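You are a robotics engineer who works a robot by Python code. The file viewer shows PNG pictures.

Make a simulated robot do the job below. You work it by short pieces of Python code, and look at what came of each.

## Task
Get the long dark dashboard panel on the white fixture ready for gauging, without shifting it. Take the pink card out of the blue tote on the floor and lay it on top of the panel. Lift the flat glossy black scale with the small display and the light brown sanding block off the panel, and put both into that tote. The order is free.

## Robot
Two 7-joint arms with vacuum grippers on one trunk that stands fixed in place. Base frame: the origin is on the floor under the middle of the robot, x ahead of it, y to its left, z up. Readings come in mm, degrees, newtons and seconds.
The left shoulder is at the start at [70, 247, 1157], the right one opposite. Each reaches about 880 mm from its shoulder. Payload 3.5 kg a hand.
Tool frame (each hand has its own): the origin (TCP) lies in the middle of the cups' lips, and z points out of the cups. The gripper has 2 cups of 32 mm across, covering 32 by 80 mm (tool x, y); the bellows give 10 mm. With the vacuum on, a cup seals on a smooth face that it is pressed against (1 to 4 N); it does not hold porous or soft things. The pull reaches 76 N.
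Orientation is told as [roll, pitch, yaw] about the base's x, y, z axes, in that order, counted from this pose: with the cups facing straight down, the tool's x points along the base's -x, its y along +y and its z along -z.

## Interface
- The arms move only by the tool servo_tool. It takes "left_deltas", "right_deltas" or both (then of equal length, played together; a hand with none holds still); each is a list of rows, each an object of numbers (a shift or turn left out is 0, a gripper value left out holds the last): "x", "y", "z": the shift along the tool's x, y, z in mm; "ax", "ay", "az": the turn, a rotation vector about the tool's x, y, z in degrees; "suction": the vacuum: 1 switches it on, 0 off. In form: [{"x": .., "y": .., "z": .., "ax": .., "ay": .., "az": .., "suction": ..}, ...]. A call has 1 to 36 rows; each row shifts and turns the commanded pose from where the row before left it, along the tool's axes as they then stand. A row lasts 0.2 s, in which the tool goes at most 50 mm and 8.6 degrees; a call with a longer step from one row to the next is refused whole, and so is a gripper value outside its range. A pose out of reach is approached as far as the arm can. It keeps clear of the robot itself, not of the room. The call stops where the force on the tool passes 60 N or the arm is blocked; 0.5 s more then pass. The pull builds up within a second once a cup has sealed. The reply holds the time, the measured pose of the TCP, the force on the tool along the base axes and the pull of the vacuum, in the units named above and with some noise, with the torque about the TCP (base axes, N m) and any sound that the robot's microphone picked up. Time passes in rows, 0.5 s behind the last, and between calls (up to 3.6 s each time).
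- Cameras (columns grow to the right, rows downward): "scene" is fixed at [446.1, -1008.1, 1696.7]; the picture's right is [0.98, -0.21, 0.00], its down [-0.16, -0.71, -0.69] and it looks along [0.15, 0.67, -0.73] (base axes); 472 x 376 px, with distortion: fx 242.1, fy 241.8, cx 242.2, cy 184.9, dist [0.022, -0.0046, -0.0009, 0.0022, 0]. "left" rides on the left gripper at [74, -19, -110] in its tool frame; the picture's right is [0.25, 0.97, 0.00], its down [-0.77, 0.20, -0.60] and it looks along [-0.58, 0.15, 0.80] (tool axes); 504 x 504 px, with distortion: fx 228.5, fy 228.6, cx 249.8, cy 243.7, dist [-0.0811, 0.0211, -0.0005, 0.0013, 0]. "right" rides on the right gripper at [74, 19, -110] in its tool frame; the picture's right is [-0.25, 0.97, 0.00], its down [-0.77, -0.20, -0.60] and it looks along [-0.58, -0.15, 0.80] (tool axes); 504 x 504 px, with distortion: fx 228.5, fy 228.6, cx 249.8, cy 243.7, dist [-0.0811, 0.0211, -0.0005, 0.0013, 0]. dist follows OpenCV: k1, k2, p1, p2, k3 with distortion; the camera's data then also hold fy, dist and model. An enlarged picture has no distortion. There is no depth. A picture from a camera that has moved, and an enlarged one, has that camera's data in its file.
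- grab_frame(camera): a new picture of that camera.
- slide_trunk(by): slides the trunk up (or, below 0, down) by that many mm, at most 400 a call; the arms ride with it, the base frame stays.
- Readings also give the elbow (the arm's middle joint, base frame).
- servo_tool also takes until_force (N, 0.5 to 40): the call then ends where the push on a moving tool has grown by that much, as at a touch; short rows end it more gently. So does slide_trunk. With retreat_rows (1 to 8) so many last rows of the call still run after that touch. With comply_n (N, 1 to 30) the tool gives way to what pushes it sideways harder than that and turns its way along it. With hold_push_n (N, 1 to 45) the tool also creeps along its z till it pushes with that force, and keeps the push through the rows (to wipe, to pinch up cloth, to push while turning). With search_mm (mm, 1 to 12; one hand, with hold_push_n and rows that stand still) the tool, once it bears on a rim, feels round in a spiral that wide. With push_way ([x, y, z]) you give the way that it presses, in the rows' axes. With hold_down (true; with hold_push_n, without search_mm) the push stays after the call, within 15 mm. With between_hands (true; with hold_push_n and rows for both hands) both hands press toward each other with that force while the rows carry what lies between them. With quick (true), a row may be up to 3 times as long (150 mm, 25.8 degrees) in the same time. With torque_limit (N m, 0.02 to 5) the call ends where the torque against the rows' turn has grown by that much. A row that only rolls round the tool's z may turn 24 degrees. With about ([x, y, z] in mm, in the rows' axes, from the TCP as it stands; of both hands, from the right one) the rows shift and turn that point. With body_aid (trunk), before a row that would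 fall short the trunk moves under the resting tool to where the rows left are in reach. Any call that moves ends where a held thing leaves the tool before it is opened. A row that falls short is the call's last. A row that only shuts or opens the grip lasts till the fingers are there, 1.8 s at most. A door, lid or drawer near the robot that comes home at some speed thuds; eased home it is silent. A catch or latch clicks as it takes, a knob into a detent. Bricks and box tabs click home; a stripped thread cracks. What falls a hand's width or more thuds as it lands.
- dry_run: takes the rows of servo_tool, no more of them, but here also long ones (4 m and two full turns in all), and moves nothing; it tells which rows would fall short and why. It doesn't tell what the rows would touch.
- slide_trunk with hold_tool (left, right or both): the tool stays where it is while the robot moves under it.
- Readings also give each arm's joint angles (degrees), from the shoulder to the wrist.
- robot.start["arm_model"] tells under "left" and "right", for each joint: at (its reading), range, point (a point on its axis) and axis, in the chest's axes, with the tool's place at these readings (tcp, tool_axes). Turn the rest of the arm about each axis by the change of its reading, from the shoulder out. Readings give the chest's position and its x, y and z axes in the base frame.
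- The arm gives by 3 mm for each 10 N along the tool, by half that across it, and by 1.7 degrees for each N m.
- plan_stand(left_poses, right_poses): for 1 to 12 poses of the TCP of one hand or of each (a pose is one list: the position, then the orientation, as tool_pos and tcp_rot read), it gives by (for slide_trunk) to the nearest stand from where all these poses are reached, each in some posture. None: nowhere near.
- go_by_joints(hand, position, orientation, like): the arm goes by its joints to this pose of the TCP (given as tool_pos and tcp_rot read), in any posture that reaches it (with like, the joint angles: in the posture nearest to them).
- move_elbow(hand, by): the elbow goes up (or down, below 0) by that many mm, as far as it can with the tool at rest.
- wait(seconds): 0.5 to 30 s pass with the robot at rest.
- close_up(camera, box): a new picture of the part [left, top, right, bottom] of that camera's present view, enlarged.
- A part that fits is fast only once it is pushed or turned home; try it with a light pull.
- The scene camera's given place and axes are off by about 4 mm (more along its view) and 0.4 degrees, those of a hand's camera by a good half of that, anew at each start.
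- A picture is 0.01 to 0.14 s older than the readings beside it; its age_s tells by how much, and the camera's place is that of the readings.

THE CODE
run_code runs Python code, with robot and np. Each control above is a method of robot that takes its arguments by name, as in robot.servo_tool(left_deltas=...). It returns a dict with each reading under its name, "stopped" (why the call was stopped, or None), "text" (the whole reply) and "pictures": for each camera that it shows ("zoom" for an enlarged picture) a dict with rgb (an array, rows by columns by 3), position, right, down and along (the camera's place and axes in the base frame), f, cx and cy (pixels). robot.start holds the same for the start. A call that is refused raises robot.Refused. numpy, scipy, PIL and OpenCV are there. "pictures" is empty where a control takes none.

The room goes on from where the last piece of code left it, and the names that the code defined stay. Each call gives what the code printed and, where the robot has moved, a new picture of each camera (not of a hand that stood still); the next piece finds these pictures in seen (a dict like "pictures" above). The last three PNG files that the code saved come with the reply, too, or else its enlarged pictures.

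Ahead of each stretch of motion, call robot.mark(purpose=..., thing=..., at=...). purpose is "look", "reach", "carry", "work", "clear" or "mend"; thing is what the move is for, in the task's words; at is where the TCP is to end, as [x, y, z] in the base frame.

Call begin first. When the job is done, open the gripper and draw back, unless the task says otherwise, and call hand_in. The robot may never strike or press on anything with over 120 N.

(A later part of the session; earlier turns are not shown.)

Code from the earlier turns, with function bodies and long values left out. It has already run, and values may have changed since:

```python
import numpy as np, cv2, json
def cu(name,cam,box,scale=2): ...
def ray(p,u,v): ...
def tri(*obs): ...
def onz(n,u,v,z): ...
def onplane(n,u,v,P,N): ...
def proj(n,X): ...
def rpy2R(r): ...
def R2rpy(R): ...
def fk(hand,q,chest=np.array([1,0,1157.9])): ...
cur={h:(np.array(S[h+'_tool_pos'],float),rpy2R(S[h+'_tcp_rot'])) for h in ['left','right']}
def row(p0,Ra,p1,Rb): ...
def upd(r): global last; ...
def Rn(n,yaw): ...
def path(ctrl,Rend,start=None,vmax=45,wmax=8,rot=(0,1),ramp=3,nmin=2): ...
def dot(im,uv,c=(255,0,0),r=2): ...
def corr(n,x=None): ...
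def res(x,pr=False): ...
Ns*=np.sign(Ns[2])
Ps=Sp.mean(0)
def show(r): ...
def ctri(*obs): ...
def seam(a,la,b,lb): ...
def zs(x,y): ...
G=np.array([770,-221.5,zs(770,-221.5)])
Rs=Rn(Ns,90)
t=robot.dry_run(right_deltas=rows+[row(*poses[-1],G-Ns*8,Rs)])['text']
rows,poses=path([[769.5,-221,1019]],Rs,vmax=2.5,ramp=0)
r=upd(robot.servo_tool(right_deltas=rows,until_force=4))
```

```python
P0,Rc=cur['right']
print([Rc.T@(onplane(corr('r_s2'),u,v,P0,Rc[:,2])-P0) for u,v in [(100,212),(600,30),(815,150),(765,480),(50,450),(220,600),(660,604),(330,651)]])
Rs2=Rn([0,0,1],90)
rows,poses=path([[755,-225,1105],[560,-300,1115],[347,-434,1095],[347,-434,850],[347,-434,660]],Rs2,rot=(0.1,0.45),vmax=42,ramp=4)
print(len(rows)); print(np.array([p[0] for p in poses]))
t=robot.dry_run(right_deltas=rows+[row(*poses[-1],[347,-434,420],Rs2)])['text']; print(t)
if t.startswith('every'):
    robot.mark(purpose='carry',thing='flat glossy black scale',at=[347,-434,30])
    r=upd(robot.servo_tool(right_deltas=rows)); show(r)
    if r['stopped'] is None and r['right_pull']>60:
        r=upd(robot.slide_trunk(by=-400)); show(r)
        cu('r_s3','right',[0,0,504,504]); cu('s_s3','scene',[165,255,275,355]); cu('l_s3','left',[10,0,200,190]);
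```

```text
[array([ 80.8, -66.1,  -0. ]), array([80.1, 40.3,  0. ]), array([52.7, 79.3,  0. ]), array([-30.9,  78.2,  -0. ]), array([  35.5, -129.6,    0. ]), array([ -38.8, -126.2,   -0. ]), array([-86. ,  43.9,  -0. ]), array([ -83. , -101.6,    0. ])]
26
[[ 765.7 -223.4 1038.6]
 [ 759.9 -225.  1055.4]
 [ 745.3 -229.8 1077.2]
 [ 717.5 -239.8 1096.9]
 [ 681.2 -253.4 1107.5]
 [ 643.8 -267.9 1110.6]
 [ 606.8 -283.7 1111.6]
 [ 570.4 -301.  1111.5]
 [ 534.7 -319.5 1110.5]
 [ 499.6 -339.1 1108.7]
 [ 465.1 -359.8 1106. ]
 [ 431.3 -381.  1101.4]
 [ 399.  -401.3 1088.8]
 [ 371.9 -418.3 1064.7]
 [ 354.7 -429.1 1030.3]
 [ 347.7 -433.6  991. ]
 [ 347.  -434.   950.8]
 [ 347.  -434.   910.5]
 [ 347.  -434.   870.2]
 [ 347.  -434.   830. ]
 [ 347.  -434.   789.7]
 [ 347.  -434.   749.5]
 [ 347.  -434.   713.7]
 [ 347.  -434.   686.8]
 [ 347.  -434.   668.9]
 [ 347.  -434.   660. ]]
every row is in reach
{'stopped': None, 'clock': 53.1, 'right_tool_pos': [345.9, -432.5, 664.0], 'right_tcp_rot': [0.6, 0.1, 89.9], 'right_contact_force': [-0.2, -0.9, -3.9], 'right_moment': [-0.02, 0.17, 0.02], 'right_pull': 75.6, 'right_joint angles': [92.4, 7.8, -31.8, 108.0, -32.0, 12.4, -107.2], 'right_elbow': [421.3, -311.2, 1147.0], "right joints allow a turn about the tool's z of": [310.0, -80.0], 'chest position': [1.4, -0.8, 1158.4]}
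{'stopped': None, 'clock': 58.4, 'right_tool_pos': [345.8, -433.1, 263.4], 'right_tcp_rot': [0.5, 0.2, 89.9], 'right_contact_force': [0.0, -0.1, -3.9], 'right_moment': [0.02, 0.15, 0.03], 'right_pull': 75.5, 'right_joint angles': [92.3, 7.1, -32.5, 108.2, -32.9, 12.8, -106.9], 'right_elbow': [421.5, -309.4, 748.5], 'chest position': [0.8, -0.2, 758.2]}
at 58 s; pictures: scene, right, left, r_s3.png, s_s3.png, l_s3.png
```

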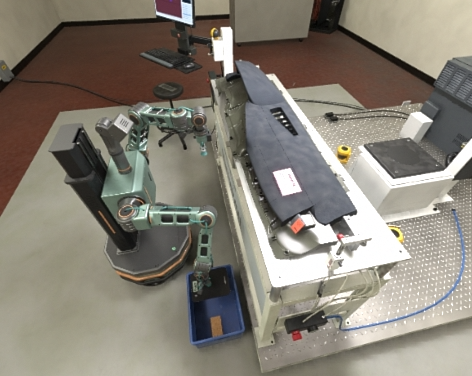

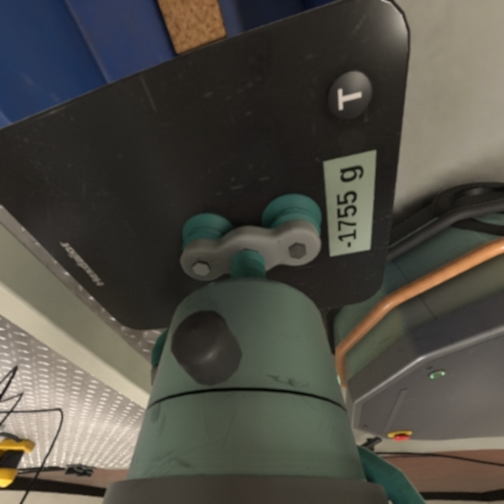

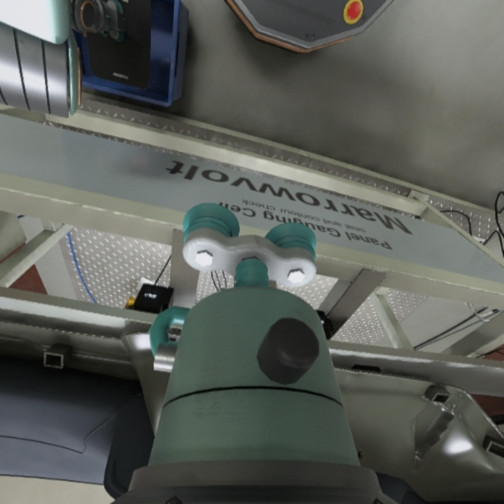

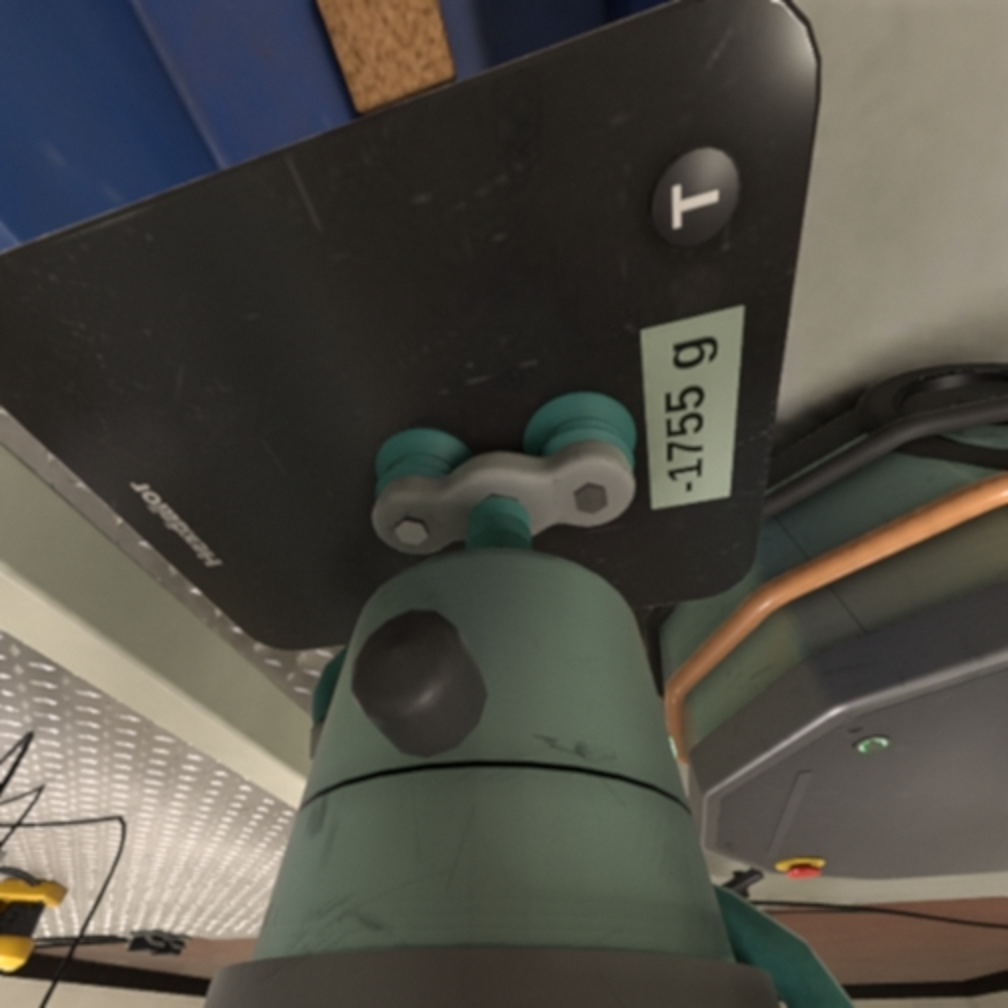

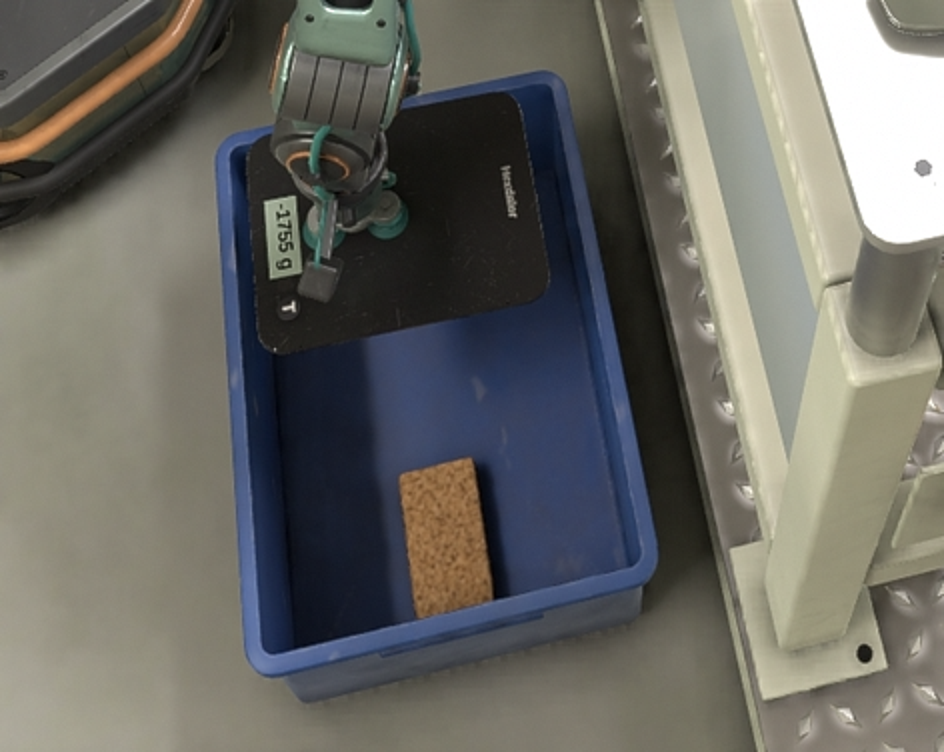

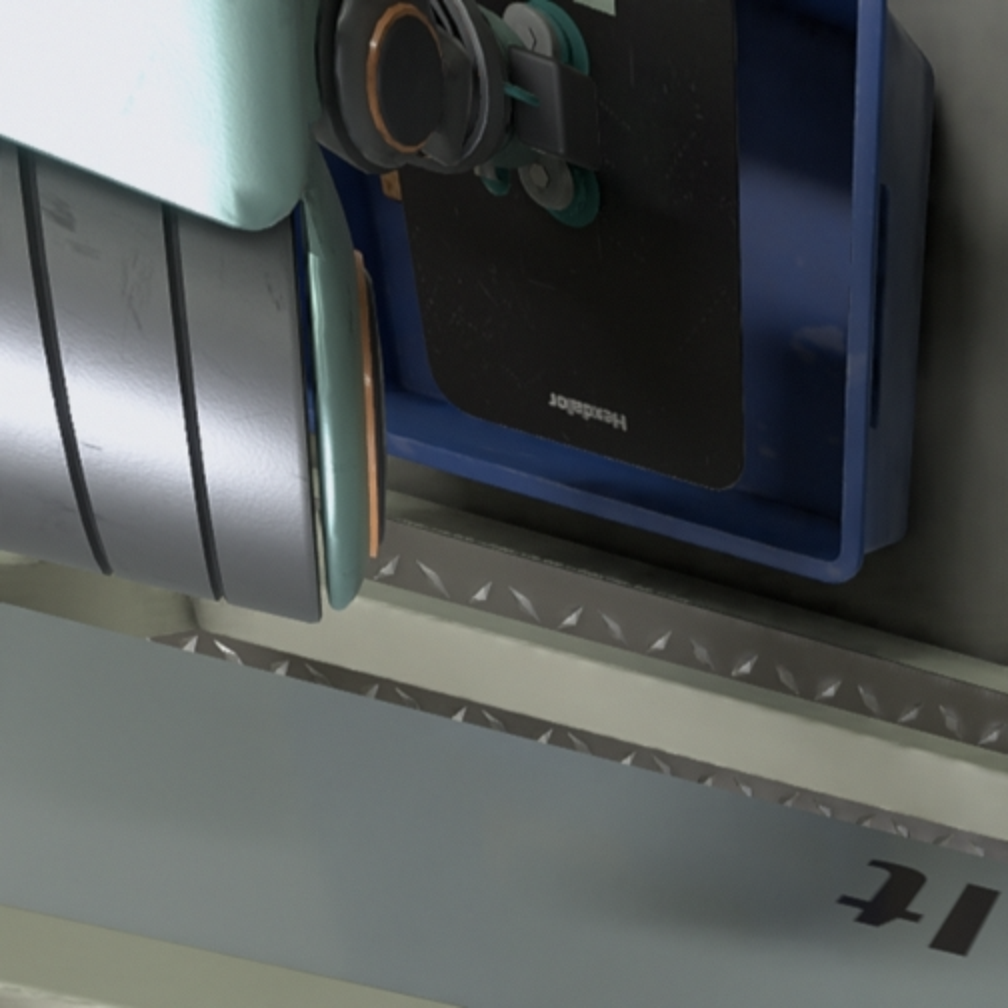

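```python
rows,poses=path([[347.5,-435,46]],Rs2,vmax=35,ramp=3)
r=upd(robot.servo_tool(right_deltas=rows)); show(r)
if r['stopped'] is None and r['right_pull']>60 and r['right_contact_force'][2]<-2:
    rows=[{'z':3.0}]*10
    r=upd(robot.servo_tool(right_deltas=rows,until_force=4)); show(r)
cu('r_s4','right',[0,0,504,504]); cu('s_s4','scene',[165,255,275,355]);
```

```text
{'stopped': None, 'clock': 60.6, 'right_tool_pos': [348.9, -434.3, 45.4], 'right_tcp_rot': [0.0, -0.2, 89.9], 'right_contact_force': [0.1, -1.2, -4.5], 'right_moment': [0.01, 0.15, -0.01], 'right_pull': 75.3, 'right_joint angles': [58.0, 12.2, -20.1, 61.3, -23.5, 5.1, -91.2], 'right_elbow': [349.2, -332.2, 549.0], "right joints allow a turn about the tool's z of": [360.0, -230.0], 'chest position': [0.8, -0.2, 758.3]}
{'stopped': "stopped in row 10 (right hand): the force on the tool changed by as much as was asked; the commanded pose now lies on the row's line, as far along as the tool got", 'clock': 63.0, 'right_tool_pos': [347.2, -433.2, 24.2], 'right_tcp_rot': [-1.0, -0.1, 89.8], 'right_contact_force': [0.1, -0.7, -3.9], 'right_moment': [-0.02, 0.17, -0.02], 'right_pull': 75.4, 'right_joint angles': [53.7, 12.8, -18.9, 54.7, -22.8, 4.0, -89.8], 'right_elbow': [330.4, -334.4, 529.2], "right joints allow a turn about the tool's z of": [360.0, -230.0], 'chest position': [0.7, -0.2, 758.2]}
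at 63 s; pictures: scene, right, r_s4.png, s_s4.png
```

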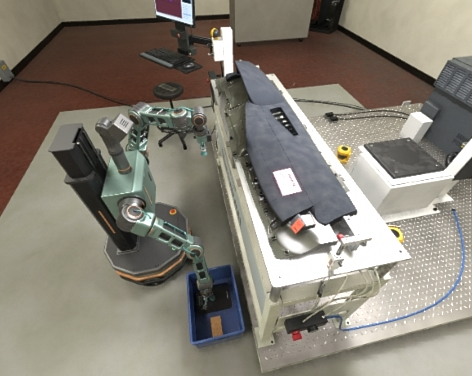

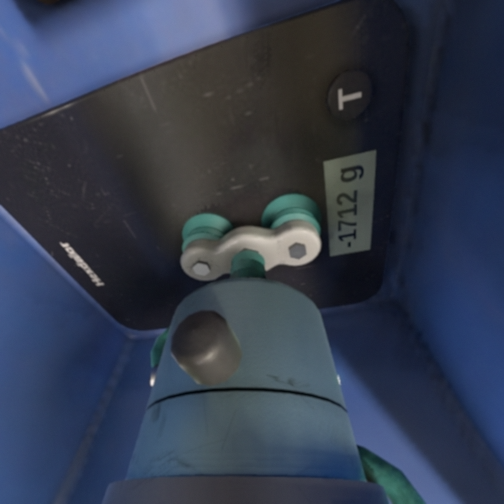

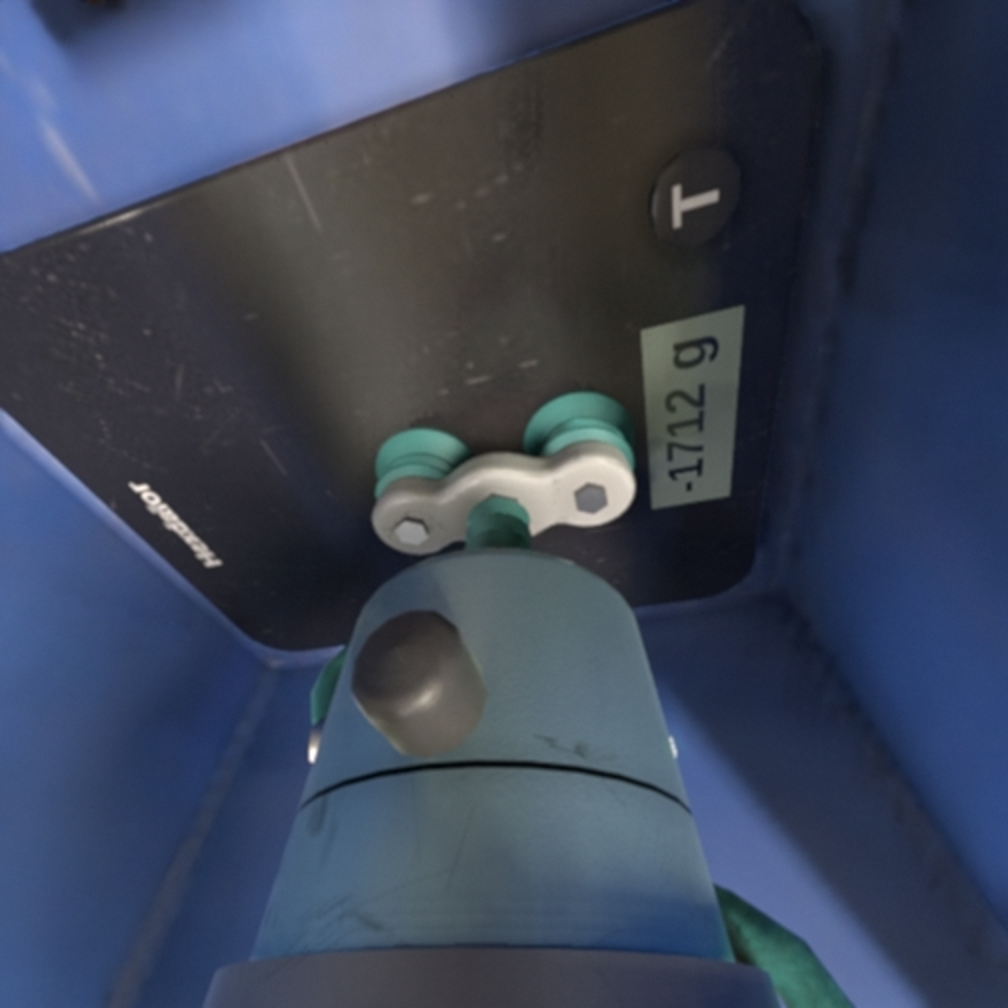

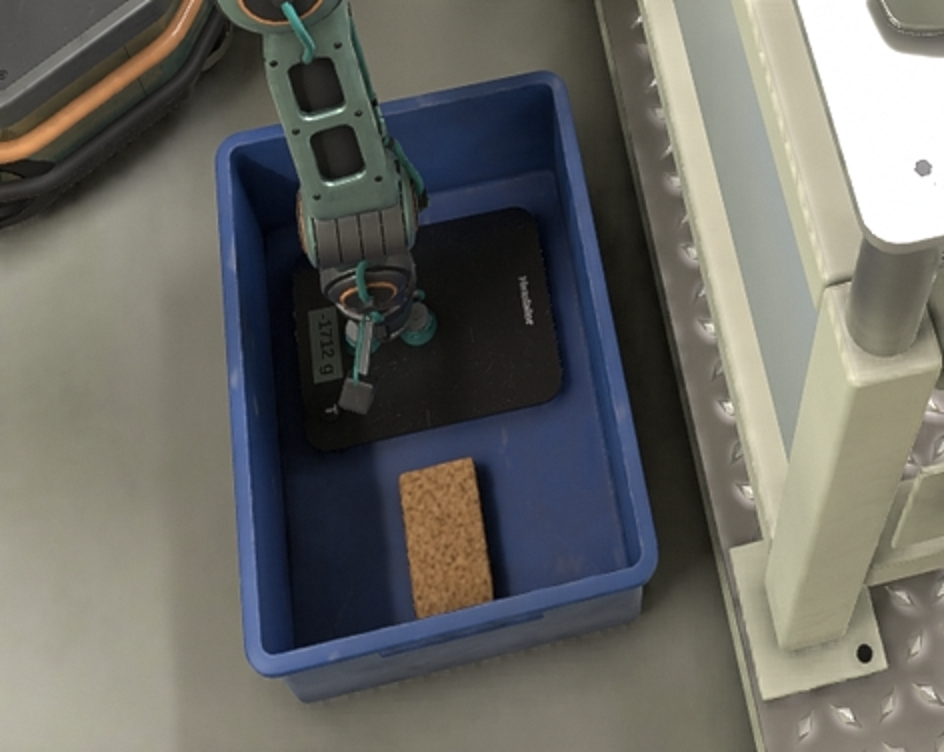

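```python
r=upd(robot.servo_tool(right_deltas=[{'z':1.3}])); show(r)
if r['right_contact_force'][2]>-2.8:
    robot.mark(purpose='clear',thing='flat glossy black scale',at=[350,-435,300])
    r=upd(robot.servo_tool(right_deltas=[{'suction':0},{}])); show(r)
    if r['right_pull']<2:
        rows,poses=path([[350,-435,300]],Rs2,vmax=42,ramp=3)
        r=upd(robot.servo_tool(right_deltas=rows)); show(r)
cu('s_e1','scene',[165,255,275,355]); cu('s_e2','scene',[200,150,420,376]); cu('s_e3','scene',[250,150,330,214]);
```

```text
{'stopped': None, 'clock': 63.5, 'right_tool_pos': [347.7, -433.5, 23.9], 'right_tcp_rot': [-0.9, -0.1, 89.8], 'right_contact_force': [-1.9, 2.3, 2.5], 'right_moment': [-0.08, -0.51, 0.1], 'right_pull': 75.0, 'right_joint angles': [53.6, 12.8, -18.9, 54.3, -22.8, 3.8, -89.7], 'right_elbow': [330.5, -338.3, 528.8], "right joints allow a turn about the tool's z of": [360.0, -230.0], 'chest position': [0.7, -0.1, 758.3]}
{'stopped': None, 'clock': 64.5, 'right_tool_pos': [349.9, -433.3, 23.0], 'right_tcp_rot': [-0.3, -0.2, 90.1], 'right_contact_force': [0.2, -0.1, 0.9], 'right_mean force': [-1.16, 0.04, 0.03], 'right_moment': [-0.01, 0.04, -0.01], 'right_pull': 0.0, 'right_joint angles': [53.3, 12.9, -18.9, 53.6, -22.9, 2.8, -89.5], 'right_elbow': [327.8, -336.4, 526.6], "right joints allow a turn about the tool's z of": [360.0, -230.0], 'chest position': [0.7, -0.3, 758.3]}
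{'stopped': None, 'clock': 67.0, 'right_tool_pos': [348.3, -435.1, 297.8], 'right_tcp_rot': [-0.1, -0.1, 89.9], 'right_contact_force': [0.7, 0.1, -0.3], 'right_moment': [0.0, 0.0, 0.02], 'right_pull': 0.0, 'right_joint angles': [96.5, 5.8, -36.4, 112.5, -36.5, 11.9, -109.0], 'right_elbow': [422.1, -305.3, 776.2], "right joints allow a turn about the tool's z of": [310.0, -70.0], 'chest position': [0.7, -0.3, 758.3]}
at 67 s; pictures: scene, right, s_e1.png, s_e2.png, s_e3.png
```

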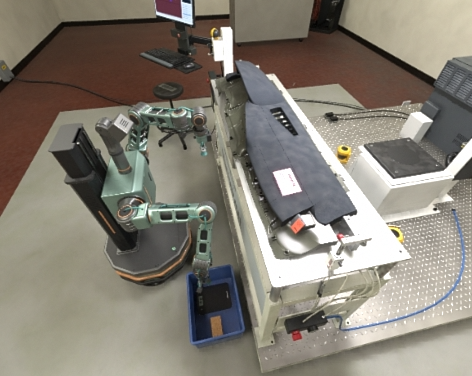

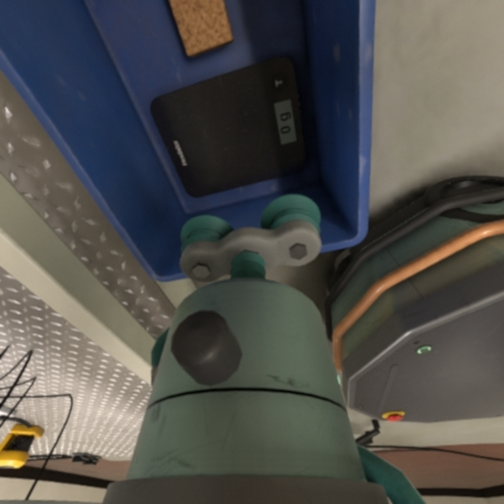

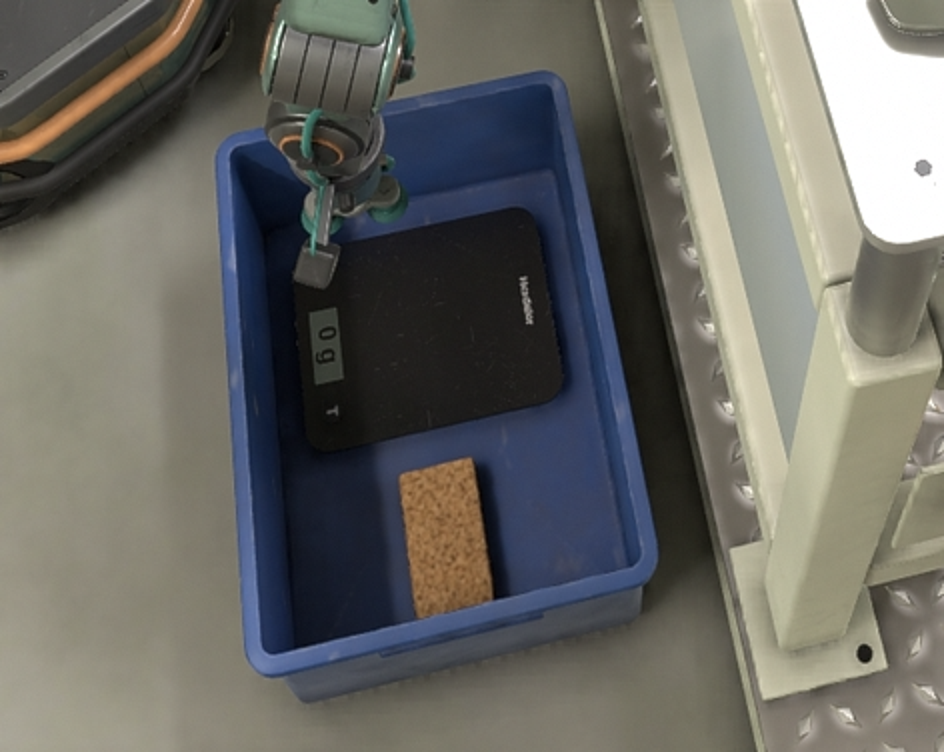

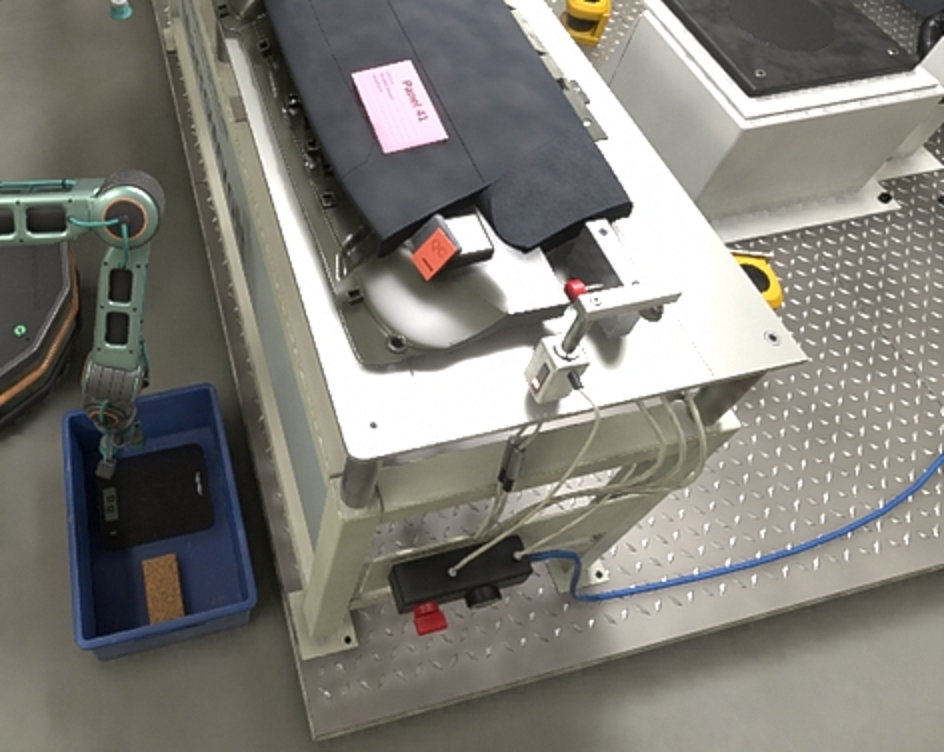

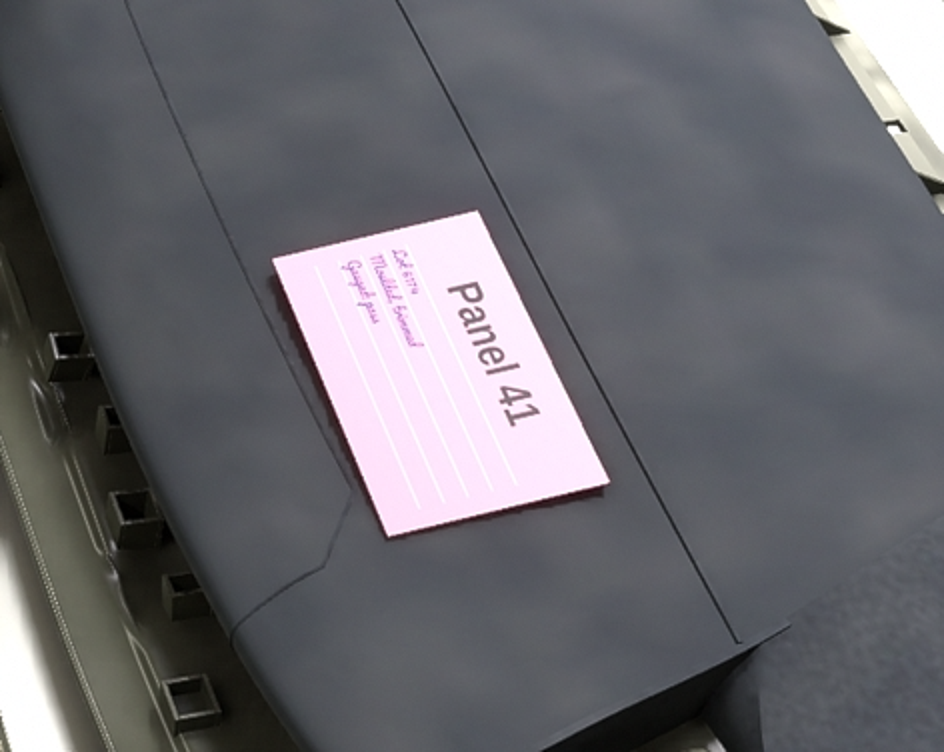

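Request:
hand_in()

```text
Handed in.
```

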